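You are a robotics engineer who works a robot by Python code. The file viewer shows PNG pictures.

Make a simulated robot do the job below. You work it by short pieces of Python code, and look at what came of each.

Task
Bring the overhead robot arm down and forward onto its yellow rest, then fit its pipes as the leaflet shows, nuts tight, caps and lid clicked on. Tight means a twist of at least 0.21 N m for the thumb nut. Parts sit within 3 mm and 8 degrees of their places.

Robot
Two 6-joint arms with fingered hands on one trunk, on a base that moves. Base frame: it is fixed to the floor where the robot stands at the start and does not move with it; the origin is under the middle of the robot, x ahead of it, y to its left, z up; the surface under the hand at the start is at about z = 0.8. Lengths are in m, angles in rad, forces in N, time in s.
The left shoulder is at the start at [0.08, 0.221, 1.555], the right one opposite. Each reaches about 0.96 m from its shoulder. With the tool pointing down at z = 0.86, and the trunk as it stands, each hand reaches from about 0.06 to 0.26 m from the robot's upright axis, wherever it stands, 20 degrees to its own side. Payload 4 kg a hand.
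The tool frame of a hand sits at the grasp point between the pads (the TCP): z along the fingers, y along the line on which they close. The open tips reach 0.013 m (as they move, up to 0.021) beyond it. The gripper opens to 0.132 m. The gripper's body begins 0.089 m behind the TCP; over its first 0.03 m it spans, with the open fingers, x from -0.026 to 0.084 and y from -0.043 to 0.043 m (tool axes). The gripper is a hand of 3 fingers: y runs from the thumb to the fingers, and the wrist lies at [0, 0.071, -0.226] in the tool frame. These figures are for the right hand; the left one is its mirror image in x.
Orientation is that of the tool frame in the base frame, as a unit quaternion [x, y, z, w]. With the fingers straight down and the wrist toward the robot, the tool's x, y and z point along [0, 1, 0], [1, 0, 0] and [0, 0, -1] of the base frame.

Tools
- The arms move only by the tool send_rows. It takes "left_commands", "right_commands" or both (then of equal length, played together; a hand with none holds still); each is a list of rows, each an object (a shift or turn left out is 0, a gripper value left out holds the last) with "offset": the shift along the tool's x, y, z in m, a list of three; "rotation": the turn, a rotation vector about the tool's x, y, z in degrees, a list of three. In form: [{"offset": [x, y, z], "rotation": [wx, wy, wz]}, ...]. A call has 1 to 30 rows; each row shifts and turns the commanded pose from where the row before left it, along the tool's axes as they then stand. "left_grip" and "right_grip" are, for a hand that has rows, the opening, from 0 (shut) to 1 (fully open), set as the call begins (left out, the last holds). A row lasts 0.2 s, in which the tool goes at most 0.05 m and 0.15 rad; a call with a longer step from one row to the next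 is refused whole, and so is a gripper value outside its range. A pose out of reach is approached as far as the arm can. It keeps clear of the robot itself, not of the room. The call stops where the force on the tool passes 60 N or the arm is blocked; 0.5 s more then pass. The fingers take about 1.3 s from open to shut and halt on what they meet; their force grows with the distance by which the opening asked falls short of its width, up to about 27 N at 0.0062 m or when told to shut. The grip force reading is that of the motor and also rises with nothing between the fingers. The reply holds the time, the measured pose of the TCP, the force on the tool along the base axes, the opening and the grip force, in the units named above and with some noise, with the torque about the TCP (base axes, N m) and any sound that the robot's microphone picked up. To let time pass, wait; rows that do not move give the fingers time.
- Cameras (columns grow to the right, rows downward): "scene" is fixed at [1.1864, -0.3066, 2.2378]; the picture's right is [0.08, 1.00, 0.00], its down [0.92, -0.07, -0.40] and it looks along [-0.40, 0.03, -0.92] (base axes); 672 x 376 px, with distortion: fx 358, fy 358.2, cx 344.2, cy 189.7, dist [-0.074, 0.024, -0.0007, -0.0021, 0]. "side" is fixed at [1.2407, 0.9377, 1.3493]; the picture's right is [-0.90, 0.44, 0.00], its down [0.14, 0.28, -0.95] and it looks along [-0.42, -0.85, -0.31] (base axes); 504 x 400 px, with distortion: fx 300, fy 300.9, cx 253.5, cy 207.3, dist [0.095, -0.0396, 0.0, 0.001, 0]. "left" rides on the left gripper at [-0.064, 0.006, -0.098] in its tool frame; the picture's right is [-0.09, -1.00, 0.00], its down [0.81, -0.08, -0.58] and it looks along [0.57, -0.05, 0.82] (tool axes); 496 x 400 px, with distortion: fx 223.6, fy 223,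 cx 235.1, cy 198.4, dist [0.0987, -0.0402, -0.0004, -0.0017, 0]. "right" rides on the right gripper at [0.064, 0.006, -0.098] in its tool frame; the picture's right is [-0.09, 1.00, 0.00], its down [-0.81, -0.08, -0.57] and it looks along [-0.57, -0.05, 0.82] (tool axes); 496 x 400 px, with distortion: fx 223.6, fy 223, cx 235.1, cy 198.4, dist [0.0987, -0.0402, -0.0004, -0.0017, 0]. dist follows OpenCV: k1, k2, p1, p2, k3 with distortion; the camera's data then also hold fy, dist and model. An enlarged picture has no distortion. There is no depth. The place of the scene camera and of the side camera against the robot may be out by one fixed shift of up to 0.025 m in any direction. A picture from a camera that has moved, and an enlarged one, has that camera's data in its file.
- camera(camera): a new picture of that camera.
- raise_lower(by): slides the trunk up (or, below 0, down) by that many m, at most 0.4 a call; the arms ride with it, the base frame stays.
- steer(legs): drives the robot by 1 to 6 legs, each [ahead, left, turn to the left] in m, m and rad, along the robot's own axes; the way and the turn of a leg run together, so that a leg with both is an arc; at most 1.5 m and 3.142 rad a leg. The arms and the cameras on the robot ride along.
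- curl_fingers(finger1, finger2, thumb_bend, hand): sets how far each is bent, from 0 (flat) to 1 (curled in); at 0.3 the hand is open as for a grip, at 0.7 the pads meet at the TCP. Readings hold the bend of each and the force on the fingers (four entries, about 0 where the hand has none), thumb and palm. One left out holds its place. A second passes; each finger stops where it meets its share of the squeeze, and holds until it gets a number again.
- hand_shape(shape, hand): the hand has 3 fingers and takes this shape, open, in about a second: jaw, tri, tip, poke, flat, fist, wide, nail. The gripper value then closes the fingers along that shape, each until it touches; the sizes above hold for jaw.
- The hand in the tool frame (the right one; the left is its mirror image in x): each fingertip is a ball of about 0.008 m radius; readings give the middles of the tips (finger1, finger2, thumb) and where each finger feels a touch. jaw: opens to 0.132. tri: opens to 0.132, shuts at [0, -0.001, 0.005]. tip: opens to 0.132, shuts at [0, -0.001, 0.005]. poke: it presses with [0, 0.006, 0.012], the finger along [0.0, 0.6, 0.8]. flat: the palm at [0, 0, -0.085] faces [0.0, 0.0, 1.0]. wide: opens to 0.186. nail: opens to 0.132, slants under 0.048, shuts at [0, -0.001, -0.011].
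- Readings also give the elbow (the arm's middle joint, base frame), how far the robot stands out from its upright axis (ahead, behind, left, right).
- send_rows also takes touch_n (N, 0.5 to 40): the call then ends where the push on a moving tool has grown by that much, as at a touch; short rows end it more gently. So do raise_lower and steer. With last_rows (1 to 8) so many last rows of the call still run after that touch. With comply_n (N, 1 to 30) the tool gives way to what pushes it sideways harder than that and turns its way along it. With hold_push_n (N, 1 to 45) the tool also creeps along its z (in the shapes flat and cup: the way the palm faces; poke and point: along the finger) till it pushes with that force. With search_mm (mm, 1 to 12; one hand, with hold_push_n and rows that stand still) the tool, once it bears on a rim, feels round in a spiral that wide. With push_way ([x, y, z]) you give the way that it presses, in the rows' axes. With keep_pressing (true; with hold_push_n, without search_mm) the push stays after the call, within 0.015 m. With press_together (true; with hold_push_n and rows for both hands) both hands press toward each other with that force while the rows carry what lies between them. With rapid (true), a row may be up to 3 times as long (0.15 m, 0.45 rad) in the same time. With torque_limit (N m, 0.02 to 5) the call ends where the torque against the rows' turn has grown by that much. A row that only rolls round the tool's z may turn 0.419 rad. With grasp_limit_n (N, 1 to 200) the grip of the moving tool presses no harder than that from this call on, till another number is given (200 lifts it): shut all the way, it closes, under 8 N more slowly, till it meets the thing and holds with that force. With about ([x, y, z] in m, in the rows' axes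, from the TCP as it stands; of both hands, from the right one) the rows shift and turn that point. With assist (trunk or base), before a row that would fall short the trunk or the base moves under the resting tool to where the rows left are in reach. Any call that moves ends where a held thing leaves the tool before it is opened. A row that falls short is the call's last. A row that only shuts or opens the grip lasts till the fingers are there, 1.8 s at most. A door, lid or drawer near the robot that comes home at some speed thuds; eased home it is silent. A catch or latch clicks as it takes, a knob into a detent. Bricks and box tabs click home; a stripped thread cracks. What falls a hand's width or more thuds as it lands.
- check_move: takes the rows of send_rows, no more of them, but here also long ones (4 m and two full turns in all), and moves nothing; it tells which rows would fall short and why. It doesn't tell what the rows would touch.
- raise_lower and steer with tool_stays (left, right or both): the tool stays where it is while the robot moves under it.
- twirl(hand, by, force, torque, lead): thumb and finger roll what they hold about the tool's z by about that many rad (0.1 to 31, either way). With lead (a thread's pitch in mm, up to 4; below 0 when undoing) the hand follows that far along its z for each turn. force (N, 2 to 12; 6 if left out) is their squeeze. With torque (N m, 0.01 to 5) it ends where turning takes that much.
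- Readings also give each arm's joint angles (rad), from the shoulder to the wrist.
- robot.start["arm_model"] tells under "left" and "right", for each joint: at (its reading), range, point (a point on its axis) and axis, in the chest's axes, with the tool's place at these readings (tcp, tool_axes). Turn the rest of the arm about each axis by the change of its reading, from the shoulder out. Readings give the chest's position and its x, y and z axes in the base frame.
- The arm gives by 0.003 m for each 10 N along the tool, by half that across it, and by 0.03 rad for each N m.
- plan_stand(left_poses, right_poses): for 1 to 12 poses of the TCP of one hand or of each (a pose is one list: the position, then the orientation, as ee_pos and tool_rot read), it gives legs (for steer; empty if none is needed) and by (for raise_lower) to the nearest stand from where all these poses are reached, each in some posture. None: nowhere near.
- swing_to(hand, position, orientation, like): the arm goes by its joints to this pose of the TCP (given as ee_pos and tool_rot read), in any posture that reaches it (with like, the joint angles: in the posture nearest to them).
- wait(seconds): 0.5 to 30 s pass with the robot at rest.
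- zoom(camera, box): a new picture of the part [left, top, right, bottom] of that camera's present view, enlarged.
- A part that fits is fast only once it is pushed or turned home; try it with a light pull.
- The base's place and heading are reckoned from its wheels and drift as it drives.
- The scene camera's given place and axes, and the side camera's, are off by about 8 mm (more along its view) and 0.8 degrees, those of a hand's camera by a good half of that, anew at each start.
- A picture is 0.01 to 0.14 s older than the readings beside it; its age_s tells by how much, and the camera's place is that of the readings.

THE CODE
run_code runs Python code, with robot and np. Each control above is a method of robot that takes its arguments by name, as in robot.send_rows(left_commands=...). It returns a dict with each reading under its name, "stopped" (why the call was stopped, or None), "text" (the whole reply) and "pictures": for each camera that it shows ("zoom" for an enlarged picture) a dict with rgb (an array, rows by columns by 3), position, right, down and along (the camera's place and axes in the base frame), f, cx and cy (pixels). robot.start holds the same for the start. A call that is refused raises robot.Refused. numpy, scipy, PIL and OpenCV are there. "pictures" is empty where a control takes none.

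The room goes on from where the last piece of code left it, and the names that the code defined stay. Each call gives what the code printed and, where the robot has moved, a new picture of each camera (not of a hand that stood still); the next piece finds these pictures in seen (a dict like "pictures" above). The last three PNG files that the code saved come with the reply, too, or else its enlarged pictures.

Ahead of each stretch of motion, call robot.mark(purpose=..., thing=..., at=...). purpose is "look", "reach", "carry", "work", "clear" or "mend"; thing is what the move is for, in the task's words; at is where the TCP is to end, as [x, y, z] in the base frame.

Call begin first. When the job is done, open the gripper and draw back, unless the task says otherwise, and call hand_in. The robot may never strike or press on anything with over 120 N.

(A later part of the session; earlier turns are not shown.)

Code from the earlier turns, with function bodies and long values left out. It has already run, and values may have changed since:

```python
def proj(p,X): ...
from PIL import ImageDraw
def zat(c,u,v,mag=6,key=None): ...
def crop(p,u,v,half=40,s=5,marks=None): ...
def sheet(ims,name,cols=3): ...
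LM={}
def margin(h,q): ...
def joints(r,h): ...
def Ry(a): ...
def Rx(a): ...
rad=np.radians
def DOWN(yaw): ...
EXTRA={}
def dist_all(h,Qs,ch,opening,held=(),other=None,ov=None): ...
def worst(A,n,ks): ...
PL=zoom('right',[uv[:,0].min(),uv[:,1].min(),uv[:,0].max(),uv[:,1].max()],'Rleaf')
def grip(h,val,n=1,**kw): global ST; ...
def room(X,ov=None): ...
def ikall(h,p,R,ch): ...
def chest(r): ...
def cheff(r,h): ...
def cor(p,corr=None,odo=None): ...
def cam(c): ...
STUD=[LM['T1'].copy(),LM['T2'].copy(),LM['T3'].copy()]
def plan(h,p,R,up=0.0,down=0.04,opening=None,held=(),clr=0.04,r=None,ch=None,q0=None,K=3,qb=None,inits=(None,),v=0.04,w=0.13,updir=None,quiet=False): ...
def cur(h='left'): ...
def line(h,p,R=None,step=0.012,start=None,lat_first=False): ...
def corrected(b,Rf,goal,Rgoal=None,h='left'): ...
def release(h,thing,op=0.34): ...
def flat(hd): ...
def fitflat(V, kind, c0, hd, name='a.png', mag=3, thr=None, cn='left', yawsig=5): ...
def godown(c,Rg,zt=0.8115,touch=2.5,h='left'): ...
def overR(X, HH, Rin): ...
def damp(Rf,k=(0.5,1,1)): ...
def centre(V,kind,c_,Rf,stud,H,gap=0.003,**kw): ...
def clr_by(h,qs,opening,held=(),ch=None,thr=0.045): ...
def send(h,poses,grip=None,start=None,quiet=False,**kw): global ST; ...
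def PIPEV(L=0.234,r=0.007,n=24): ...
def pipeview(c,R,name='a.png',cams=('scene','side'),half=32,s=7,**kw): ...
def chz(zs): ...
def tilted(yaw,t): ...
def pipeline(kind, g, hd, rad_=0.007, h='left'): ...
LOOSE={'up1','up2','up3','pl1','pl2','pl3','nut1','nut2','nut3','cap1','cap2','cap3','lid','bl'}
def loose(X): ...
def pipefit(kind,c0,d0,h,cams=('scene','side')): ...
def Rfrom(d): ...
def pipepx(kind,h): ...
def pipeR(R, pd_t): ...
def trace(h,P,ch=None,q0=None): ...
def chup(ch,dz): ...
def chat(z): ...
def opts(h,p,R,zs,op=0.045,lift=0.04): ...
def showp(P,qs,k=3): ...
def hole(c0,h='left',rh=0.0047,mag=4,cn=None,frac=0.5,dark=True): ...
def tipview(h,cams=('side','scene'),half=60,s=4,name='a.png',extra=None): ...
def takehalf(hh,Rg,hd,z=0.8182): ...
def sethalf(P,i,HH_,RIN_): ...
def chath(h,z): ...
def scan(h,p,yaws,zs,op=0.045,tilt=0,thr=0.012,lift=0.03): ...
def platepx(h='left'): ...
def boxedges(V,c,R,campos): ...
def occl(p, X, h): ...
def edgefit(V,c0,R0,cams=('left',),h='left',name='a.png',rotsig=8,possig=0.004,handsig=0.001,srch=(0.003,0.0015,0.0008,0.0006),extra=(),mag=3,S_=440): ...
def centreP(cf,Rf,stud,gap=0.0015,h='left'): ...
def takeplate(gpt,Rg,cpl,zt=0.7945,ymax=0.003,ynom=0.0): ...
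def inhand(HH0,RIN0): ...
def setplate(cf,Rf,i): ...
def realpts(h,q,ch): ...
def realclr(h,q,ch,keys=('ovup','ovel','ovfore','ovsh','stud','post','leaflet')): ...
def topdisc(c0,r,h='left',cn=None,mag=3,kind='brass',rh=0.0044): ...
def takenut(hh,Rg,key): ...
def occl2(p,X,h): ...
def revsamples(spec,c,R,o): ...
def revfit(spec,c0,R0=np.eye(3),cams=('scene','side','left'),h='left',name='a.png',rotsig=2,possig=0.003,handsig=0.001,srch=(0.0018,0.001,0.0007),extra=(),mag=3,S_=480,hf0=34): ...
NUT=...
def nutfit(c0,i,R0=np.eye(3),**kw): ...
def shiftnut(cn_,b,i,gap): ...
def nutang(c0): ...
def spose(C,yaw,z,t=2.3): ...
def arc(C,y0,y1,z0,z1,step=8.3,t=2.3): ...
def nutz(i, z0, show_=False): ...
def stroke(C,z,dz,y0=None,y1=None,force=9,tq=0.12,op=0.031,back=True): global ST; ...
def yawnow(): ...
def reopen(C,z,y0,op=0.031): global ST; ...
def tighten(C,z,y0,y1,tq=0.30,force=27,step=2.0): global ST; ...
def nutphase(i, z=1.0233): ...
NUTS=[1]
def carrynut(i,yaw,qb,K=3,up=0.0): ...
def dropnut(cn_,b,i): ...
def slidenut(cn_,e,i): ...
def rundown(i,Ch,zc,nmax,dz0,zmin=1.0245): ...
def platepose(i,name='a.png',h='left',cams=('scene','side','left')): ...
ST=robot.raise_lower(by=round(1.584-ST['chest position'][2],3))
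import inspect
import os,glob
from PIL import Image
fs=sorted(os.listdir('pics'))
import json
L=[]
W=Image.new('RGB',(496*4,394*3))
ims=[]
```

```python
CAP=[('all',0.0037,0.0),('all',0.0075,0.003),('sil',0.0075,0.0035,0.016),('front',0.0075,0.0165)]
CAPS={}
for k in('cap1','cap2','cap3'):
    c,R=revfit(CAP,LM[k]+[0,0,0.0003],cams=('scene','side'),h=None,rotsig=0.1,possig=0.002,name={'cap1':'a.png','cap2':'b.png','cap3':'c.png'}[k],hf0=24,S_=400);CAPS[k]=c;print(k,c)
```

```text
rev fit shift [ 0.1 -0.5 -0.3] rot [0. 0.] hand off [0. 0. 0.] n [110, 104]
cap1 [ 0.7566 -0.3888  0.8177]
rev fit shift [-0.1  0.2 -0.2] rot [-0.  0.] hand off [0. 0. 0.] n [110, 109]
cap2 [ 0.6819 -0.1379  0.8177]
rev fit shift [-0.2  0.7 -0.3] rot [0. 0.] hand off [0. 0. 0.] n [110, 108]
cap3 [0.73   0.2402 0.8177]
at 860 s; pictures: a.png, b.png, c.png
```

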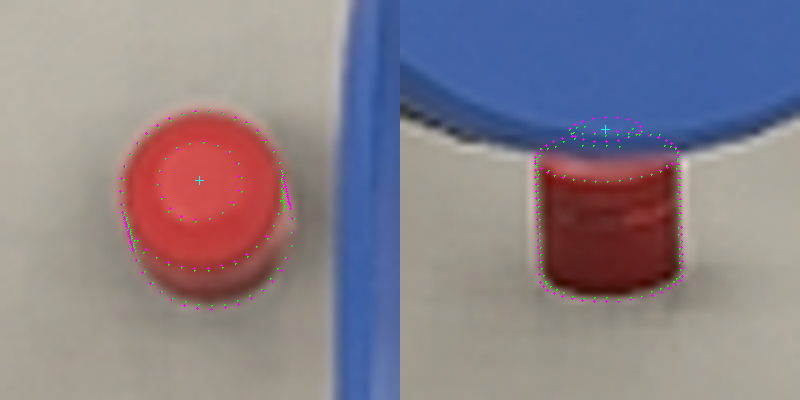

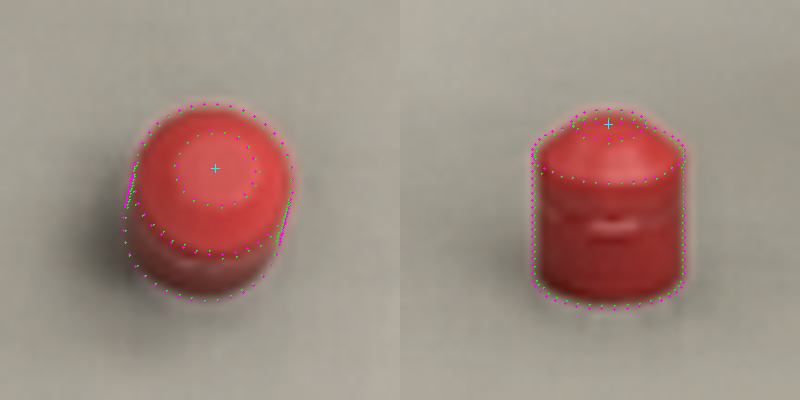

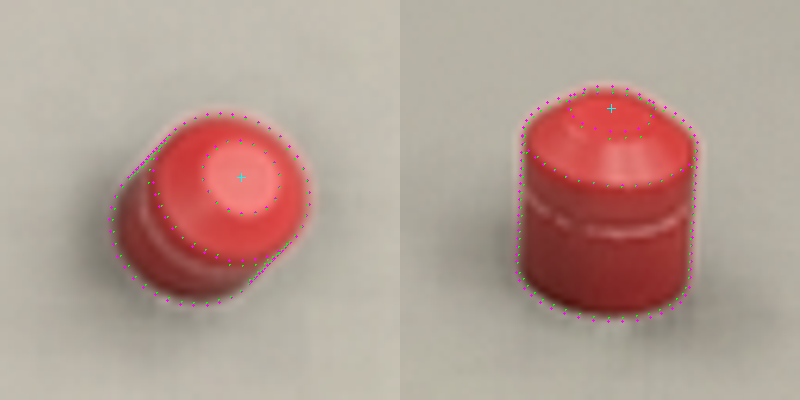

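```python
chN=cheff(ST,'left');chR=cheff(ST,'right');zN=chest(ST)[0][2] if isinstance(chest(ST),tuple) else None;print(zN,chN[0],chR[0])
def tl2(yaw,tx,ty):return DOWN(yaw)@Rx(rad(-tx))@Ry(rad(ty))
def scan2(h,p,yaws,txs,tys,zs,op=0.03,skip=('table','loose','stud','stack','pipes','nuts')):
    res=[]
    for z in zs:
        ch=chath(h,z)
        for yw in yaws:
            for tx in txs:
                for ty in tys:
                    R=tl2(yw,tx,ty)
                    for q in ikall(h,p,R,ch):
                        m=margin(h,q);m[2]=min(q[2]-0.25,m[2])
                        if m.min()<0.04:continue
                        A,n,ks,_,_=dist_all(h,q[None],ch,op);fi=[i for i,x in enumerate(n) if x=='finger']
                        for k in skip:A[:,fi,ks.index(k)]=1
                        w=worst(A,n,ks);res.append((w[0],z,yw,tx,ty,round(m.min(),2),int(m.argmin()),w[2],w[3],q.round(2)))
    return res
import time;t0=time.time()
pC1=np.r_[CAPS['cap1'][:2],0.816]
RES={}
for h in('right','left'):
    RES[h]=scan2(h,pC1,range(0,360,15),(-12,-6,0,6,12),(-12,-6,0,6,12),(1.3,1.4,1.5,1.58))
    print(h,len(RES[h]),time.time()-t0)
    for r in sorted(RES[h],key=lambda r:-r[0])[:14]:print(r)
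```

```text
1.5838 [ 0.3176 -0.2163  1.5826] [ 0.3191 -0.2162  1.581 ]
right 2834 17.818466424942017
(0.019, 1.3, 150, 0, -12, np.float64(0.37), 2, 'palm', 'ovel', array([-0.22, -0.18,  2.2 , -0.29, -1.36, -2.42]))
(0.019, 1.4, 150, 0, -12, np.float64(0.05), 3, 'palm', 'ovel', array([-0.22, -0.23,  1.95,  2.82,  1.07,  0.82]))
(0.019, 1.4, 150, 0, -12, np.float64(0.62), 2, 'palm', 'ovel', array([-0.22, -0.23,  1.95, -0.33, -1.07, -2.32]))
(0.019, 1.5, 150, 0, -12, np.float64(0.12), 3, 'palm', 'ovel', array([-0.22, -0.2 ,  1.63,  2.74,  0.8 ,  0.95]))
(0.019, 1.5, 150, 0, -12, np.float64(0.81), 5, 'palm', 'ovel', array([-0.22, -0.2 ,  1.63, -0.4 , -0.8 , -2.19]))
(0.019, 1.58, 150, 0, -12, np.float64(0.26), 3, 'palm', 'ovel', array([-0.22, -0.12,  1.3 ,  2.6 ,  0.58,  1.12]))
(0.019, 1.58, 150, 0, -12, np.float64(0.98), 5, 'palm', 'ovel', array([-0.22, -0.12,  1.3 , -0.54, -0.58, -2.02]))
(0.017, 1.3, 120, 12, -12, np.float64(0.11), 3, 'palm', 'ovel', array([-0.21, -0.08,  2.14,  2.75,  1.69,  1.17]))
(0.017, 1.3, 120, 12, -12, np.float64(0.32), 4, 'palm', 'ovel', array([-0.21, -0.08,  2.14, -0.39, -1.69, -1.97]))
(0.017, 1.3, 135, 0, -12, np.float64(0.2), 3, 'palm', 'ovel', array([-0.29, -0.17,  2.19,  2.66,  1.47,  1.  ]))
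(0.017, 1.3, 135, 12, -12, np.float64(0.41), 4, 'palm', 'ovel', array([-0.16, -0.08,  2.14, -0.27, -1.6 , -2.23]))
(0.017, 1.3, 150, -12, -12, np.float64(0.23), 3, 'palm', 'ovel', array([-0.32, -0.29,  2.23,  2.64,  1.16,  0.85]))
(0.017, 1.3, 150, -12, -12, np.float64(0.33), 2, 'palm', 'ovel', array([-0.32, -0.29,  2.23, -0.5 , -1.16, -2.29]))
(0.017, 1.3, 150, 12, -12, np.float64(0.44), 2, 'palm', 'ovel', array([-0.13, -0.07,  2.12, -0.13, -1.55, -2.49]))
left 2238 31.901045560836792
(0.017, 1.5, 180, -12, -12, np.float64(0.53), 2, 'palm', 'ovel', array([-1.02,  0.43,  0.78,  2.13,  1.13,  1.45]))
(0.017, 1.5, 180, -12, -12, np.float64(0.53), 2, 'palm', 'ovel', array([-1.02,  0.43,  0.78, -1.01, -1.13, -1.69]))
(0.016, 1.5, 195, -12, -12, np.float64(0.2), 2, 'palm', 'ovel', array([-1.02,  0.61,  0.45,  2.14,  1.25,  1.71]))
(0.016, 1.5, 195, -12, -12, np.float64(0.2), 2, 'palm', 'ovel', array([-1.02,  0.61,  0.45, -1.  , -1.25, -1.43]))
(0.015, 1.5, 315, 12, 12, np.float64(0.23), 2, 'palm', 'ovel', array([-0.86,  0.65,  0.48, -0.09, -1.65,  0.25]))
(0.013, 1.5, 300, 12, 12, np.float64(0.32), 4, 'palm', 'ovel', array([-0.87,  0.57,  0.63, -0.21, -1.68,  0.01]))
(0.012, 1.5, 180, -6, -12, np.float64(0.53), 2, 'cam', 'ovel', array([-0.98,  0.45,  0.78, -0.89, -1.11, -1.8 ]))
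(0.011, 1.4, 225, -12, -12, np.float64(0.23), 4, 'finger', 'ovel', array([-0.97,  0.67,  0.67,  2.31,  1.78,  1.77]))
(0.011, 1.4, 225, -12, -12, np.float64(0.23), 4, 'finger', 'ovel', array([-0.97,  0.67,  0.67, -0.83, -1.78, -1.38]))
(0.011, 1.5, 165, -12, -12, np.float64(0.7), 3, 'cam', 'ovel', array([-1.  ,  0.3 ,  0.97,  2.16,  0.94,  1.22]))
(0.011, 1.5, 165, -12, -12, np.float64(0.72), 2, 'cam', 'ovel', array([-1.  ,  0.3 ,  0.97, -0.98, -0.94, -1.92]))
(0.011, 1.5, 180, -6, -12, np.float64(0.53), 2, 'cam', 'ovel', array([-0.98,  0.45,  0.78,  2.25,  1.11,  1.34]))
(0.011, 1.5, 195, -6, -12, np.float64(0.27), 2, 'palm', 'ovel', array([-0.98,  0.6 ,  0.52,  2.25,  1.23,  1.59]))
(0.011, 1.5, 195, -6, -12, np.float64(0.27), 2, 'palm', 'ovel', array([-0.98,  0.6 ,  0.52, -0.89, -1.23, -1.55]))
at 860 s; pictures: none, as the robot has not moved
```

```python
for h in('right','left'):
    for tx in(0,6):
        for ty in(-6,0,6):
            c=[r for r in RES[h] if r[3]==tx and r[4]==ty and r[9][4]<0]
            print(h,sorted(c,key=lambda r:-r[0]-0.002*r[5])[0])
for h,ty in(('right',-7),('left',0)):
    for i in range(3):
        o=[]
        for yw in range(0,360,15):
            a=[]
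            for z in(1.038,1.058):
                c=[r for r in scan2(h,np.r_[STUD[i][:2],z],[yw],[2],[ty],[1.585]) if r[9][4]<0]
                if c:a.append(c[0])
            if len(a)==2 and min(x[0] for x in a)>0.005:o.append(f"{yw}:m{min(x[5] for x in a)}/{a[1][6]},{min(x[0] for x in a)*1000:.0f}mm,j7={a[0][9][5]}")
        print(h,i,' '.join(o))
```

```text
right (0.008, 1.58, 150, 0, -6, np.float64(1.03), 5, 'palm', 'ovel', array([-0.27, -0.09,  1.28, -0.63, -0.69, -1.98]))
right (-0.003, 1.58, 150, 0, 0, np.float64(0.99), 2, 'palm', 'ovel', array([-0.33, -0.05,  1.24, -0.69, -0.8 , -1.95]))
right (-0.007, 1.58, 270, 0, 6, np.float64(0.77), 4, 'palm', 'ovel', array([-0.  ,  0.03,  1.15,  0.75, -1.24,  1.2 ]))
right (0.005, 1.58, 165, 6, -6, np.float64(0.43), 5, 'palm', 'ovel', array([-0.18, -0.05,  1.26, -0.23, -0.64, -2.57]))
right (-0.008, 1.58, 150, 6, 0, np.float64(0.89), 5, 'hand', 'ovel', array([-0.28, -0.01,  1.22, -0.54, -0.83, -2.11]))
right (-0.008, 1.58, 270, 6, 6, np.float64(0.82), 4, 'cam', 'ovel', array([-0.07,  0.02,  1.18,  0.65, -1.19,  1.3 ]))
left (-0.001, 1.5, 180, 0, -6, np.float64(0.65), 2, 'cam', 'ovel', array([-0.92,  0.4 ,  0.9 , -0.72, -1.06, -1.92]))
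left (-0.011, 1.5, 180, 0, 0, np.float64(0.77), 2, 'palm', 'ovel', array([-0.89,  0.32,  1.02, -0.67, -1.  , -1.92]))
left (-0.012, 1.5, 255, 0, 6, np.float64(0.22), 2, 'palm', 'ovel', array([-0.91,  0.65,  0.47, -0.57, -1.56, -0.69]))
left (-0.008, 1.5, 195, 6, -6, np.float64(0.5), 2, 'palm', 'ovel', array([-0.88,  0.5 ,  0.75, -0.63, -1.18, -1.76]))
left (-0.013, 1.5, 180, 6, 0, np.float64(0.72), 2, 'cam', 'ovel', array([-0.85,  0.37,  0.97, -0.54, -1.02, -2.02]))
left (-0.0, 1.5, 285, 6, 6, np.float64(0.14), 2, 'palm', 'ovel', array([-0.86,  0.7 ,  0.39, -0.29, -1.62, -0.29]))
right 0 150:m0.08/4,64mm,j7=-1.37 165:m0.26/4,63mm,j7=-1.57 180:m0.26/2,63mm,j7=-1.8 195:m0.24/2,64mm,j7=-2.06 210:m0.22/2,64mm,j7=-2.39 225:m0.22/2,65mm,j7=-2.77 255:m0.21/5,66mm,j7=2.77 270:m0.27/2,66mm,j7=2.48 285:m0.31/2,65mm,j7=2.25 300:m0.3/4,64mm,j7=2.05 315:m0.14/4,64mm,j7=1.87
right 1 135:m0.12/4,64mm,j7=-1.47 150:m0.29/4,64mm,j7=-1.68 165:m0.35/2,63mm,j7=-1.91 180:m0.33/2,63mm,j7=-2.17 195:m0.32/2,64mm,j7=-2.49 210:m0.16/5,64mm,j7=-2.84 240:m0.21/5,66mm,j7=2.77 255:m0.39/2,66mm,j7=2.5 270:m0.43/2,51mm,j7=2.27 285:m0.28/4,39mm,j7=2.07 300:m0.12/4,32mm,j7=1.88
right 2 120:m0.1/4,48mm,j7=-1.46 135:m0.27/4,43mm,j7=-1.68 150:m0.43/4,40mm,j7=-1.9 165:m0.5/2,38mm,j7=-2.15 180:m0.48/2,39mm,j7=-2.44 195:m0.23/5,20mm,j7=-2.76
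left 0 30:m0.13/4,64mm,j7=1.62 45:m0.28/2,65mm,j7=1.81 60:m0.25/2,65mm,j7=2.03 75:m0.23/2,66mm,j7=2.28 90:m0.21/2,66mm,j7=2.59 120:m0.08/5,65mm,j7=-2.91 135:m0.21/2,64mm,j7=-2.54 150:m0.23/2,64mm,j7=-2.24 165:m0.25/2,63mm,j7=-1.99 180:m0.28/4,63mm,j7=-1.78 195:m0.11/4,64mm,j7=-1.59
left 1 45:m0.1/4,65mm,j7=1.64 60:m0.26/4,65mm,j7=1.84 75:m0.37/2,66mm,j7=2.05 90:m0.34/2,66mm,j7=2.29 105:m0.32/2,66mm,j7=2.58 120:m0.08/5,65mm,j7=2.91 150:m0.31/5,64mm,j7=-2.67 165:m0.33/2,63mm,j7=-2.37 180:m0.36/2,63mm,j7=-2.12 195:m0.31/4,64mm,j7=-1.9 210:m0.15/4,64mm,j7=-1.7
left 2 60:m0.16/4,13mm,j7=1.73 75:m0.31/4,26mm,j7=1.94 90:m0.46/4,42mm,j7=2.16 105:m0.51/2,45mm,j7=2.41 120:m0.3/5,43mm,j7=2.69 150:m0.04/5,43mm,j7=-2.95 165:m0.34/5,46mm,j7=-2.64 180:m0.51/2,49mm,j7=-2.36 195:m0.44/4,54mm,j7=-2.12 210:m0.29/4,50mm,j7=-1.9 225:m0.13/4,37mm,j7=-1.7
at 860 s; pictures: none, as the robot has not moved
```

```python
NUTS.append(2) if 2 not in NUTS else None
for k in CAPS:LM[k]=CAPS[k]
HC=np.array([0,0.0024,0.0])
for yw in(150,160,170,180):
    print(yw,[r for r in scan2('left',np.r_[LM['cap2'][:2],0.816],[yw],[2],[0],[1.584]) if r[9][4]<0])
Rg=tilted(172,2.0);pg=np.r_[LM['cap2'][:2],0.833]-Rg@HC*[1,1,0]
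P,qs=plan('left',pg,Rg,up=0.03,down=0.03,opening=0.042,clr=0.035,qb=joints(ST,'left'),v=0.04,w=0.12,K=3)
print(clr_by('left',qs,0.042));showp(P,qs,1)
```

```text
150 []
160 [(0.019, 1.584, 160, 2, 0, np.float64(0.13), 5, 'wrist', 'stack', array([-0.44, -0.25,  1.42, -0.18, -0.53, -2.87]))]
170 [(0.009, 1.584, 170, 2, 0, np.float64(0.5), 5, 'wrist', 'stack', array([-0.48, -0.24,  1.41, -0.41, -0.59, -2.51]))]
180 [(0.0, 1.584, 180, 2, 0, np.float64(0.79), 5, 'wrist', 'stack', array([-0.52, -0.23,  1.4 , -0.56, -0.68, -2.21]))]
rows 10 len 0.256 free (0.023, 40, 'hand', 'stack') all (0.015, 0, 'finger', 'nuts') margin [1.16 0.8  0.41 2.45 0.64 0.36] |j6|min 0.65 qend [-0.48 -0.25  1.48 -0.41 -0.65 -2.49] zmax 1.061
{'table': (0.018, 9, 'finger'), 'ovfore': (0.028, 9, 'palm'), 'stud': (0.019, 0, 'finger'), 'stack': (0.017, 9, 'wrist'), 'loose': (0.016, 9, 'finger'), 'pipes': (0.024, 9, 'hand'), 'nuts': (0.015, 0, 'finger')}
   [ 0.692 -0.222  1.045] [-0.7  -0.17  2.04 -0.37 -1.34 -2.55] tilt 3 yaw 171
   [ 0.69  -0.2    1.061] [-0.66 -0.2   2.12 -0.35 -1.37 -2.6 ] tilt 3 yaw 172
   [ 0.687 -0.168  1.053] [-0.58 -0.27  2.15 -0.33 -1.31 -2.64] tilt 2 yaw 173
   [ 0.685 -0.155  1.021] [-0.55 -0.31  2.09 -0.33 -1.2  -2.63] tilt 2 yaw 173
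   [ 0.684 -0.146  0.986] [-0.52 -0.33  2.01 -0.32 -1.09 -2.62] tilt 2 yaw 173
   [ 0.683 -0.135  0.952] [-0.47 -0.35  1.92 -0.31 -0.97 -2.61] tilt 2 yaw 174
   [ 0.684 -0.13   0.917] [-0.45 -0.34  1.81 -0.31 -0.86 -2.59] tilt 2 yaw 175
   [ 0.685 -0.134  0.882] [-0.46 -0.31  1.68 -0.34 -0.77 -2.56] tilt 2 yaw 173
   [ 0.684 -0.138  0.847] [-0.48 -0.27  1.54 -0.39 -0.69 -2.51] tilt 2 yaw 172
   [ 0.684 -0.138  0.833] [-0.48 -0.25  1.48 -0.41 -0.65 -2.49] tilt 2 yaw 172
   [ 0.684 -0.138  0.833] [-0.48 -0.25  1.48 -0.41 -0.65 -2.49] tilt 2 yaw 172
at 860 s; pictures: none, as the robot has not moved
```

```python
def realall(h,q,ch,thr=0.04):
    o={}
    for k,X in realpts(h,q,ch).items():
        D=room(X)
        for kk,fn in EXTRA.items():D[kk]=fn(X)
        for kk in D:
            if D[kk].min()<thr:o[k+'-'+kk]=round(float(D[kk].min())*1000)
    return o
for z in(1.584,1.5):
  ch=chath('left',z)
  for yw in(158,162,166,170):
    for ty in(0,-3,3):
        R=tl2(yw,2,ty);p=np.r_[LM['cap2'][:2],0.815]-R@HC*[1,1,0]
        for q in ikall('left',p,R,ch):
            if q[4]<0:print(z,yw,ty,margin('left',q).min().round(2),realall('left',q,ch,0.03),{k:v[0] for k,v in clr_by('left',[q],0.028,ch=ch,thr=0.03).items() if k not in('table','loose')})
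```

```text
1.584 158 0 0.05 {} {'ovfore': 0.021, 'stack': 0.02, 'pipes': 0.028}
1.584 158 -3 0.17 {'wristcyl-stack': 22, 'wristcyl-pipes': 26, 'neck-stack': 26, 'neck-pipes': 28} {'ovfore': 0.015, 'stud': 0.028, 'stack': 0.01, 'pipes': 0.02, 'nuts': 0.019}
1.584 162 0 0.21 {'wristcyl-stack': 30} {'ovfore': 0.023, 'stack': 0.016, 'pipes': 0.027, 'nuts': 0.026}
1.584 162 -3 0.31 {'wristcyl-stack': 19, 'wristcyl-pipes': 23, 'wristcyl-nuts': 28, 'neck-stack': 25, 'neck-pipes': 27} {'ovfore': 0.017, 'stud': 0.025, 'stack': 0.006, 'pipes': 0.02, 'nuts': 0.015}
1.584 162 3 0.09 {} {'ovfore': 0.029, 'stack': 0.027}
1.584 166 0 0.36 {'wristcyl-stack': 26, 'wristcyl-pipes': 29} {'ovfore': 0.024, 'stack': 0.012, 'pipes': 0.026, 'nuts': 0.023}
1.584 166 -3 0.45 {'wristcyl-stud': 29, 'wristcyl-stack': 17, 'wristcyl-pipes': 19, 'wristcyl-nuts': 23, 'neck-stack': 24, 'neck-pipes': 26} {'ovfore': 0.018, 'stud': 0.021, 'stack': 0.002, 'pipes': 0.017, 'nuts': 0.012}
1.584 166 3 0.25 {} {'stack': 0.023}
1.584 170 0 0.49 {'wristcyl-stack': 23, 'wristcyl-pipes': 25} {'ovfore': 0.026, 'stud': 0.028, 'stack': 0.009, 'pipes': 0.023, 'nuts': 0.019}
1.584 170 -3 0.57 {'wristcyl-stud': 23, 'wristcyl-stack': 15, 'wristcyl-pipes': 16, 'wristcyl-nuts': 18, 'neck-stack': 21, 'neck-pipes': 23} {'ovfore': 0.02, 'stud': 0.018, 'stack': -0.001, 'pipes': 0.014, 'nuts': 0.008}
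1.584 170 3 0.4 {} {'stack': 0.019, 'nuts': 0.03}
1.5 158 0 0.01 {} {'ovfore': 0.021, 'stack': 0.02, 'pipes': 0.028}
1.5 158 -3 0.08 {'wristcyl-stack': 23, 'wristcyl-pipes': 26, 'neck-stack': 26, 'neck-pipes': 28} {'ovfore': 0.016, 'stud': 0.028, 'stack': 0.009, 'pipes': 0.02, 'nuts': 0.019}
1.5 162 0 0.13 {} {'ovfore': 0.023, 'stack': 0.016, 'pipes': 0.027, 'nuts': 0.026}
1.5 162 -3 0.2 {'wristcyl-stack': 22, 'wristcyl-pipes': 23, 'neck-stack': 25, 'neck-pipes': 27} {'ovfore': 0.017, 'stud': 0.024, 'stack': 0.005, 'pipes': 0.02, 'nuts': 0.015}
1.5 162 3 0.05 {} {'ovfore': 0.029, 'stack': 0.027}
1.5 166 0 0.25 {'wristcyl-stack': 29, 'wristcyl-pipes': 29} {'ovfore': 0.024, 'stack': 0.012, 'pipes': 0.026, 'nuts': 0.022}
1.5 166 -3 0.31 {'wristcyl-stack': 20, 'wristcyl-pipes': 19, 'wristcyl-nuts': 29, 'neck-stack': 24, 'neck-pipes': 26} {'ovfore': 0.018, 'stud': 0.02, 'stack': 0.002, 'pipes': 0.017, 'nuts': 0.011}
1.5 166 3 0.18 {} {'stack': 0.022}
1.5 170 0 0.36 {'wristcyl-stack': 27, 'wristcyl-pipes': 26} {'ovfore': 0.026, 'stud': 0.027, 'stack': 0.008, 'pipes': 0.023, 'nuts': 0.018}
1.5 170 -3 0.41 {'wristcyl-stack': 19, 'wristcyl-pipes': 16, 'wristcyl-nuts': 25, 'neck-stack': 21, 'neck-pipes': 23} {'ovfore': 0.02, 'stud': 0.016, 'stack': -0.002, 'pipes': 0.013, 'nuts': 0.007}
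1.5 170 3 0.3 {} {'stack': 0.018, 'nuts': 0.029}
at 860 s; pictures: none, as the robot has not moved
```

```python
Rg=tilted(163,2.0);pg=np.r_[LM['cap2'][:2],0.833]-Rg@HC*[1,1,0]
robot.mark(purpose='clear',thing='thumb nut',at=[0.69,-0.224,1.055])
grip('left',0.040/0.132,n=2)
P,qs=plan('left',pg,Rg,up=0.03,down=0.03,opening=0.040,clr=0.04,qb=joints(ST,'left'),v=0.04,w=0.12,K=3)
cl=clr_by('left',qs,0.040);print(cl);showp(P,qs,1);print([realall('left',q,cheff(ST,'left'),0.03) for q in qs])
print([round(nutz(i,1.0232),4) for i in (0,1,2)])
cN,_=revfit(NUT[:4],np.r_[STUD[2][:2],1.023],cams=('left',),rotsig=0.3,possig=0.002,name='c.png');print('nut by hand camera',cN-STUD[2])
```

```text
t 861.2 | left [ 0.6917 -0.2229  1.0255] F [0.0, 0.4, -0.2] mean [0.52, 1.08, -0.28] M [0.04, 0.03, -0.01] w 0.0392 gf 0.0 ('finger forces', [0.0, 0.0, 0.1, 0.1, 0.1, 0.1]) ('fingertips', [[-0.0117, 0.0285, 0.0063], [0.0118, 0.0277, 0.0054], [0.0006, -0.0296, 0.0045]]) | 
rows 10 len 0.262 free (0.022, 0, 'finger', 'nuts') all (0.014, 0, 'finger', 'nuts') margin [1.16 0.79 0.4  2.5  0.65 0.19] |j6|min 0.6 qend [-0.45 -0.26  1.49 -0.23 -0.6  -2.78] zmax 1.062
{'table': (0.018, 9, 'finger'), 'ovfore': (0.025, 9, 'palm'), 'stud': (0.018, 0, 'finger'), 'stack': (0.024, 8, 'hand'), 'loose': (0.015, 9, 'finger'), 'pipes': (0.026, 9, 'hand'), 'nuts': (0.014, 0, 'finger')}
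   [ 0.692 -0.223  1.045] [-0.7  -0.17  2.04 -0.36 -1.34 -2.56] tilt 3 yaw 171
   [ 0.69  -0.2    1.062] [-0.66 -0.2   2.12 -0.34 -1.36 -2.62] tilt 2 yaw 171
   [ 0.688 -0.166  1.056] [-0.57 -0.27  2.16 -0.3  -1.3  -2.69] tilt 2 yaw 171
   [ 0.688 -0.149  1.024] [-0.52 -0.32  2.11 -0.28 -1.18 -2.72] tilt 2 yaw 170
   [ 0.687 -0.138  0.989] [-0.48 -0.35  2.03 -0.25 -1.06 -2.74] tilt 2 yaw 169
   [ 0.685 -0.129  0.954] [-0.43 -0.36  1.94 -0.21 -0.93 -2.77] tilt 2 yaw 169
   [ 0.685 -0.127  0.918] [-0.41 -0.35  1.82 -0.19 -0.81 -2.8 ] tilt 2 yaw 167
   [ 0.685 -0.133  0.883] [-0.43 -0.32  1.69 -0.2  -0.73 -2.81] tilt 2 yaw 165
   [ 0.684 -0.139  0.847] [-0.45 -0.28  1.55 -0.22 -0.64 -2.79] tilt 2 yaw 163
   [ 0.684 -0.139  0.833] [-0.45 -0.26  1.49 -0.23 -0.6  -2.78] tilt 2 yaw 163
   [ 0.684 -0.139  0.833] [-0.45 -0.26  1.49 -0.23 -0.6  -2.78] tilt 2 yaw 163
[{}, {}, {}, {}, {}, {}, {}, {}, {}, {}]
[np.float64(1.0231), np.float64(1.0232), np.float64(1.0232)]
rev fit shift [0.9 3.4 2.8] rot [-0.1 -0. ] hand off [0. 0. 0.] n [145]
nut by hand camera [ 0.0009  0.0034 -0.0092]
at 861 s; pictures: scene, left, side, c.png
```

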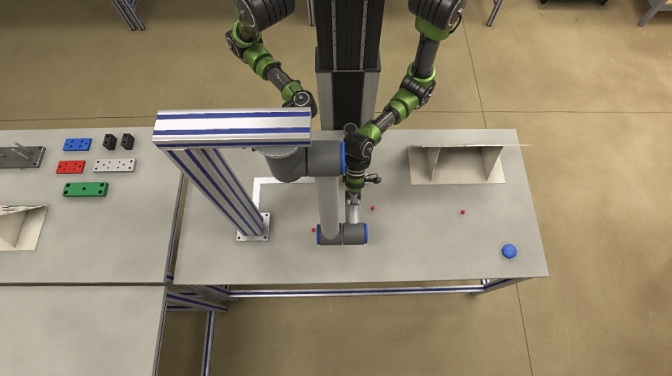

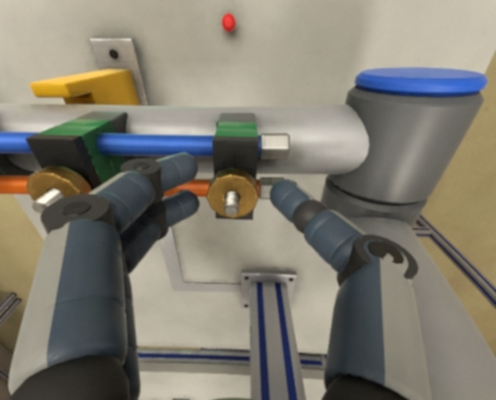

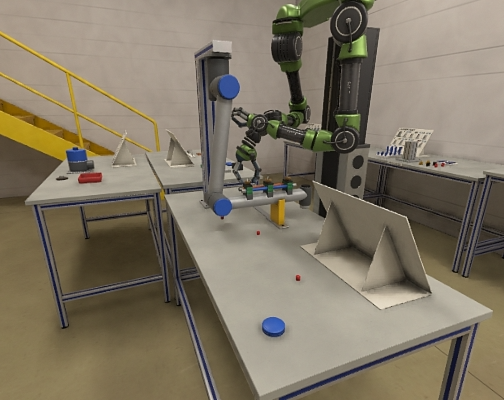

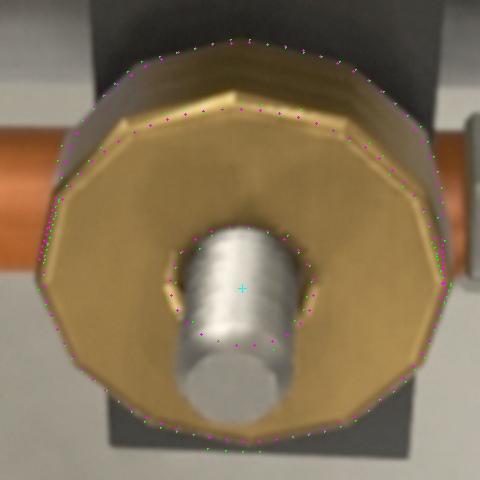

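```python
robot.mark(purpose='reach',thing='red cap',at=[float(pg[0]),float(pg[1]),0.815])
send('left',P)
def capxy(c0,h,name='a.png',spec=None,zfix=True):
    # cap's top centre by the hand camera, slid along the line of sight to the known height
    c,R=revfit(spec or CAP,c0,cams=(h,),h=h,rotsig=0.2,possig=0.002,name=name,srch=(0.003,0.0015,0.0008));o=cor(cam(h))['position'];m=c-[0,0,0.005]
    m2=o+(m-o)*(c0[2]-0.005-o[2])/(m[2]-o[2]);return m2+[0,0,0.005]
cc=capxy(LM['cap2'],'left');p0,R0=cur('left');print(cc,cc-LM['cap2'],'in tool',R0.T@(cc-p0))
```

```text
t 863.7 | left [ 0.6842 -0.1395  0.836 ] F [0.9, 0.3, -0.2] mean None M [0.01, 0.0, -0.02] w 0.0391 gf 0.1 | 
   at [ 0.6832 -0.1376  0.8366] err [-1.   1.   3.6] mm [0.11 0.17 0.2 ] deg
rev fit shift [-1.3 -0.1 -2.9] rot [-0.  0.] hand off [0. 0. 0.] n [105]
[ 0.6811 -0.1366  0.8177] [-0.0008  0.0014  0.    ] in tool [-0.0004  0.0016  0.0189]
at 864 s; pictures: scene, left, side, a.png
```

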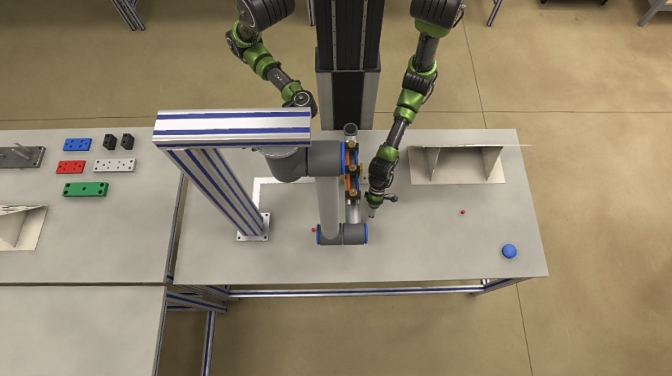

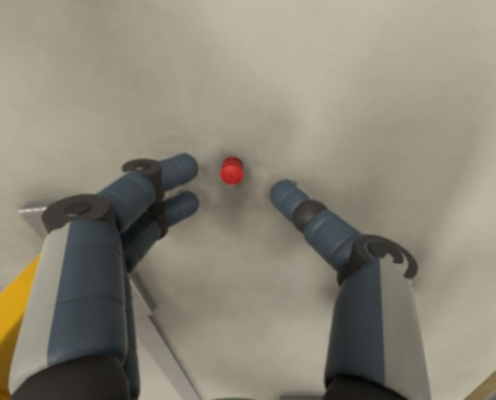

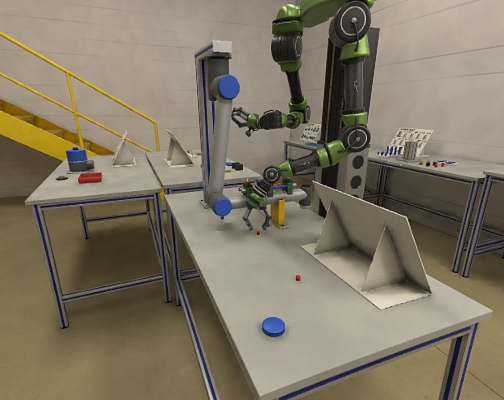

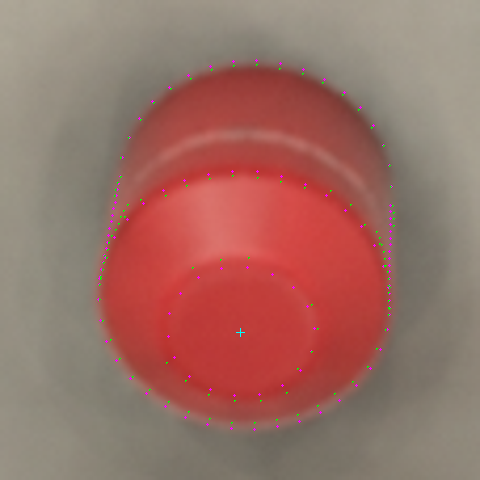

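```python
CAP=[('all',0.0037,0.0),('all',0.00735,0.003),('sil',0.00735,0.0035,0.0155),('front',0.00735,0.016)]
HC=np.array([0,0.0024,0.005])
def capdown(h,cc,Rg,zt=0.815,op=0.028):
    p0,R0=cur(h);t=(cc-Rg@HC)[:2]
    P=line(h,np.r_[t,zt+0.006],Rg,step=0.006,start=(p0,R0),lat_first=True)+[(np.r_[t,zt+d],Rg) for d in(0.004,0.002,0.0,-0.002,-0.004)]
    send(h,P,start=(p0,R0),touch_n=2.0,grip=op/0.132)
    c2=capxy(cc,h);p1,R1=cur(h);T=tipview(h,name='b.png',half=40,s=6);g=np.r_[c2[:2],T[:,2].mean()];print('cap in tool',R1.T@(g-p1),'tip heights',((T[:,2]-0.8014)*1000).round(1));return c2
cc=capdown('left',cc,Rg)
```

```text
t 865.5 | left [ 0.6847 -0.1387  0.8149] F [0.6, 0.7, 1.4] mean None M [-0.04, -0.07, 0.01] w 0.0283 gf 0.1 | stopped in row 7 (left hand): the force on the tool changed by as much as was asked; the commanded pose now lies on the row's line, as far along as the tool got
   at [ 0.6852 -0.139   0.8147] err [ 1.6 -1.7  3.7] mm [-0.01 -0.44 -0.25] deg
rev fit shift [ 1.5 -1.  -1.1] rot [-0.  0.] hand off [0. 0. 0.] n [106]
tips [[0.6675, -0.1209, 0.8093], [0.6606, -0.1435, 0.8097], [0.7069, -0.1458, 0.8101]]
cap in tool [-0.0012  0.0027  0.0051] tip heights [7.9 8.3 8.7]
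at 866 s; pictures: scene, left, side, a.png, b.png
```

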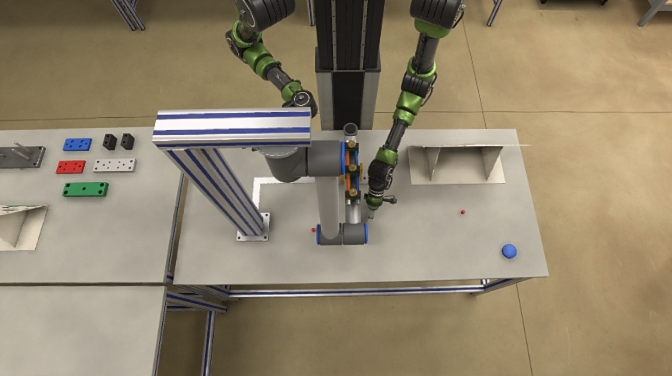

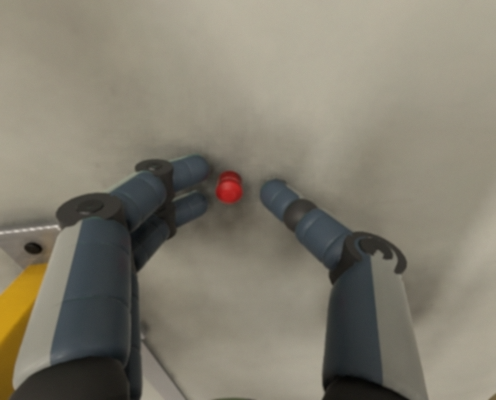

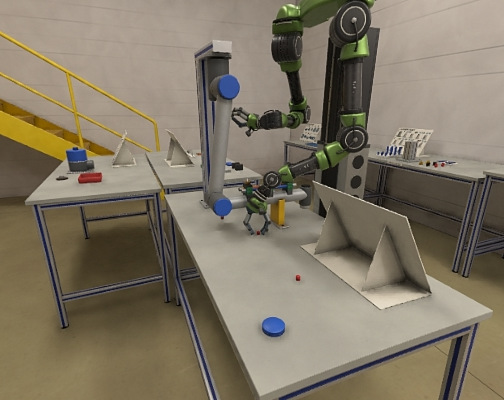

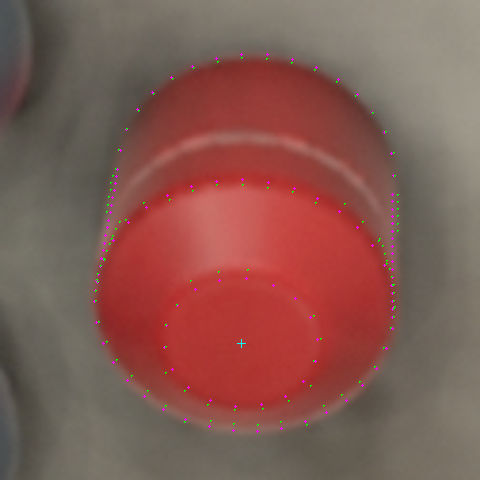

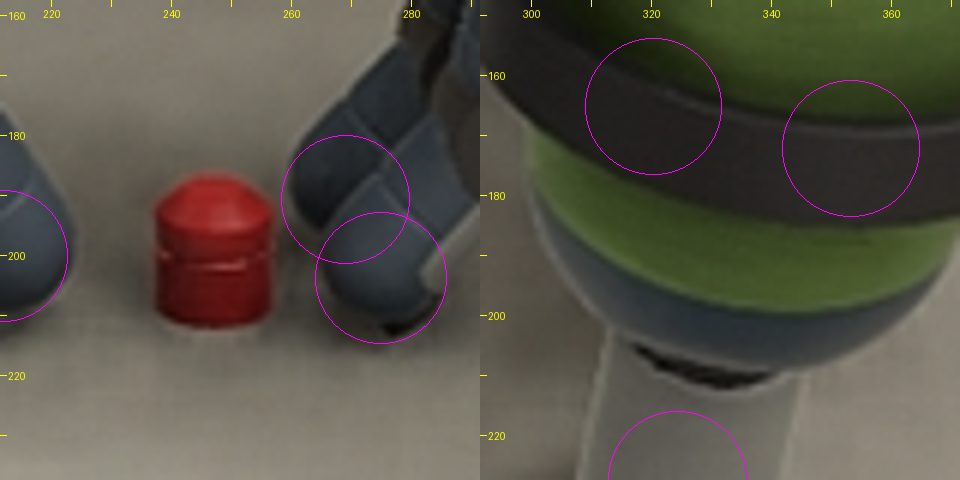

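```python
grip('left',0,n=2,grasp_limit_n=8);print(ST.get('left_touch'))
p1,R1=cur('left')
cH,RH=revfit(CAP,cc,cams=('scene','side','left'),rotsig=4,possig=0.002,name='a.png');print(cH,RH[:,2].round(3),'in tool',R1.T@(cH-p1))
```

```text
t 867.2 | left [ 0.6842 -0.1396  0.8148] F [0.5, 0.3, 0.3] mean [0.17, 0.11, 1.1] M [0.02, 0.0, 0.03] w 0.0049 gf 8.0 ('finger forces', [2.8, 4.8, 0.0, 0.0, 6.6, 0.0]) ('fingertips', [[-0.0114, 0.0068, 0.0052], [0.0124, 0.0131, 0.0054], [-0.0005, -0.0101, 0.0032]]) | 
[[-0.0069, 0.0062, 0.0047], [0.0068, 0.0094, 0.0049], [-0.0003, -0.0036, 0.004]]
rev fit shift [-1.4 -0.2  1.4] rot [1.1 0.8] hand off [ 0.8 -0.4  0. ] n [0, 32, 34]
[ 0.6815 -0.1371  0.8192] [ 0.014 -0.019  1.   ] in tool [-0.0012  0.0047 -0.0042]
at 867 s; pictures: scene, left, side, a.png
```

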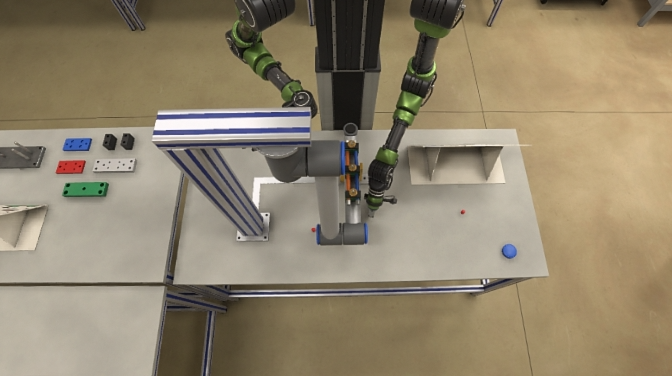

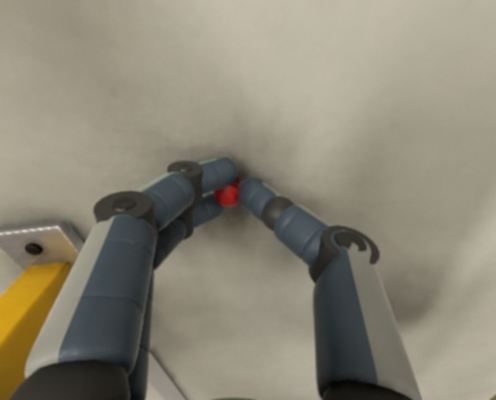

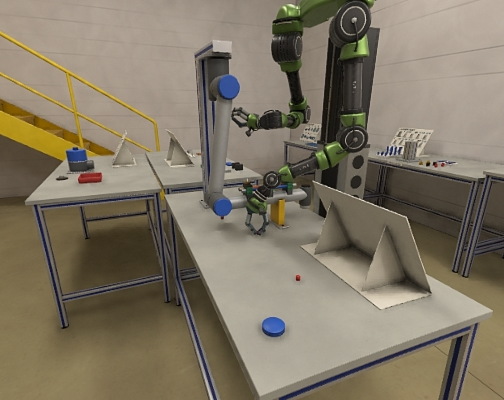

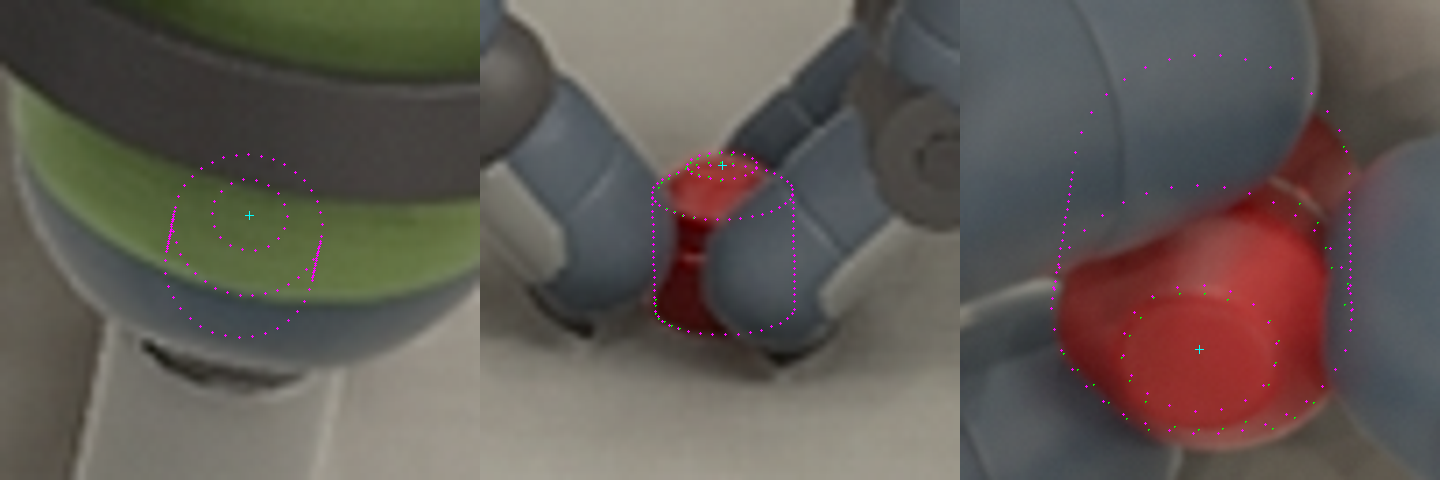

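```python
def circ3(T):
    T=np.array(T)[:,:2];A=2*(T[1:]-T[0]);b=(T[1:]**2).sum(1)-(T[0]**2).sum();c=np.linalg.solve(A,b);return c,np.linalg.norm(T[0]-c)
print(circ3(ST['left_touch']),circ3(ST['left_fingertips']))
LOOSE.discard('cap2')
HCAP=[((0,0.004,0.006),0.011)]
HB=np.array([0.0005,0.004,0.014])  # cap bottom centre in the tool frame
def carrycap(h,i,Rs,qb,gap=0.006,up=0.04,K=3,off=(0.0005,0.001,0),**kw):
    pt=STUD[i]+off+[0,0,gap]-Rs@HB
    P,qs=plan(h,pt,Rs,up=up,down=0.014,opening=0.008,held=HCAP,clr=0.04,qb=qb,v=0.04,w=0.12,K=K,**kw)
    print(clr_by(h,qs,0.008,HCAP));showp(P,qs,1);print([realall(h,q,cheff(ST,h),0.03) for q in qs]);return P
P=carrycap('left',2,tilted(178,2.0),joints(ST,'left'))
```

```text
(array([0.0008, 0.0042]), np.float64(0.007923218220981304)) (array([0.0022, 0.0036]), np.float64(0.013955212918487848))
rows 10 len 0.291 free (0.018, 40, 'held', 'stud') all (0.004, 9, 'held', 'stud') margin [1.15 0.78 0.38 2.43 0.56 0.21] |j6|min 0.59 qend [-0.72 -0.14  2.05 -0.43 -1.4  -2.44] zmax 1.08
{'table': (0.018, 0, 'held'), 'ovfore': (0.024, 0, 'palm'), 'stud': (0.004, 9, 'held'), 'stack': (0.023, 0, 'hand'), 'pipes': (0.025, 0, 'hand'), 'nuts': (0.015, 9, 'held')}
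   [ 0.684 -0.14   0.836] [-0.45 -0.27  1.51 -0.24 -0.59 -2.78] tilt 1 yaw 163
   [ 0.684 -0.134  0.874] [-0.43 -0.31  1.66 -0.21 -0.7  -2.8 ] tilt 1 yaw 165
   [ 0.683 -0.125  0.912] [-0.4  -0.36  1.81 -0.2  -0.8  -2.78] tilt 2 yaw 168
   [ 0.68  -0.124  0.95 ] [-0.42 -0.38  1.94 -0.22 -0.92 -2.75] tilt 2 yaw 170
   [ 0.679 -0.131  0.988] [-0.47 -0.37  2.04 -0.26 -1.06 -2.71] tilt 2 yaw 171
   [ 0.68  -0.143  1.025] [-0.52 -0.34  2.13 -0.3  -1.2  -2.68] tilt 2 yaw 172
   [ 0.682 -0.16   1.06 ] [-0.57 -0.28  2.19 -0.33 -1.33 -2.64] tilt 2 yaw 174
   [ 0.687 -0.19   1.08 ] [-0.64 -0.2   2.18 -0.38 -1.44 -2.56] tilt 2 yaw 176
   [ 0.695 -0.226  1.07 ] [-0.72 -0.13  2.09 -0.43 -1.44 -2.46] tilt 2 yaw 178
   [ 0.695 -0.226  1.055] [-0.72 -0.14  2.05 -0.43 -1.4  -2.44] tilt 2 yaw 178
   [ 0.695 -0.226  1.055] [-0.72 -0.14  2.05 -0.43 -1.4  -2.44] tilt 2 yaw 178
[{}, {}, {}, {}, {}, {}, {}, {}, {}, {}]
at 867 s; pictures: none, as the robot has not moved
```

```python
robot.mark(purpose='carry',thing='red cap',at=[float(x) for x in P[-1][0]-[0,0,0.014]])
p0,R0=cur('left');send('left',[(p0+[0,0,0.005],R0)]+P,start=(p0,R0));print(ST['left_finger forces'],ST['left_touch'],circ3(ST['left_touch']))
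def capview(h,i,name='a.png',HB_=None):
    p,R=cur(h);b=p+R@(HB if HB_ is None else HB_);ims=[];an=np.linspace(0,2*np.pi,40);ring=lambda c,r:c+r*np.stack([np.cos(an),np.sin(an),0*an],1)
    for cn,mag,half in(('side',6,34),('scene',6,34),(h,3,110)):
        C=cor(cam(cn));m=(b+STUD[i])/2+[0,0,0.002];pz=cor(zat(cn,*proj(C,m)[0],mag));w=proj(pz,m)[0];x0,y0=int(w[0])-half,int(w[1])-half;s_=600/(2*half)
        im=Image.fromarray((255*(pz['rgb']/255.)**0.75).astype(np.uint8)).crop((x0,y0,x0+2*half,y0+2*half)).resize((600,600),Image.BICUBIC);d=ImageDraw.Draw(im)
        for c,r,col in((b,0.00735,'magenta'),(b+[0,0,0.016],0.0037,'magenta'),(STUD[i],0.003,'cyan'),(np.r_[STUD[i][:2],1.023],0.0138,'cyan')):
            for q in (proj(pz,ring(c,r))-[x0,y0]+.5)*s_-.5:d.ellipse([q[0]-1,q[1]-1,q[0]+1,q[1]+1],fill=col)
        ims.append(im)
    sheet(ims,name,3);print('model bottom - tip',((b-STUD[i])*1000).round(1))
capview('left',2)
```

```text
t 870.0 | left [ 0.6955 -0.2253  1.0569] F [-0.2, 1.1, 0.4] mean None M [-0.01, 0.02, 0.0] w 0.0047 gf 7.5 | 
   at [ 0.6964 -0.2237  1.0553] err [1.7 1.9 0.4] mm [-0.41  0.1   0.2 ] deg
[3.0, 5.3, 0.0, 0.0, 6.5, 0.0] [[-0.0063, 0.0063, 0.006], [0.0065, 0.009, 0.0048], [0.002, -0.0024, 0.0042]] (array([0.0007, 0.0047]), np.float64(0.007205728352556931))
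model bottom - tip [2.1 2.8 6.4]
at 870 s; pictures: scene, left, side, a.png
```

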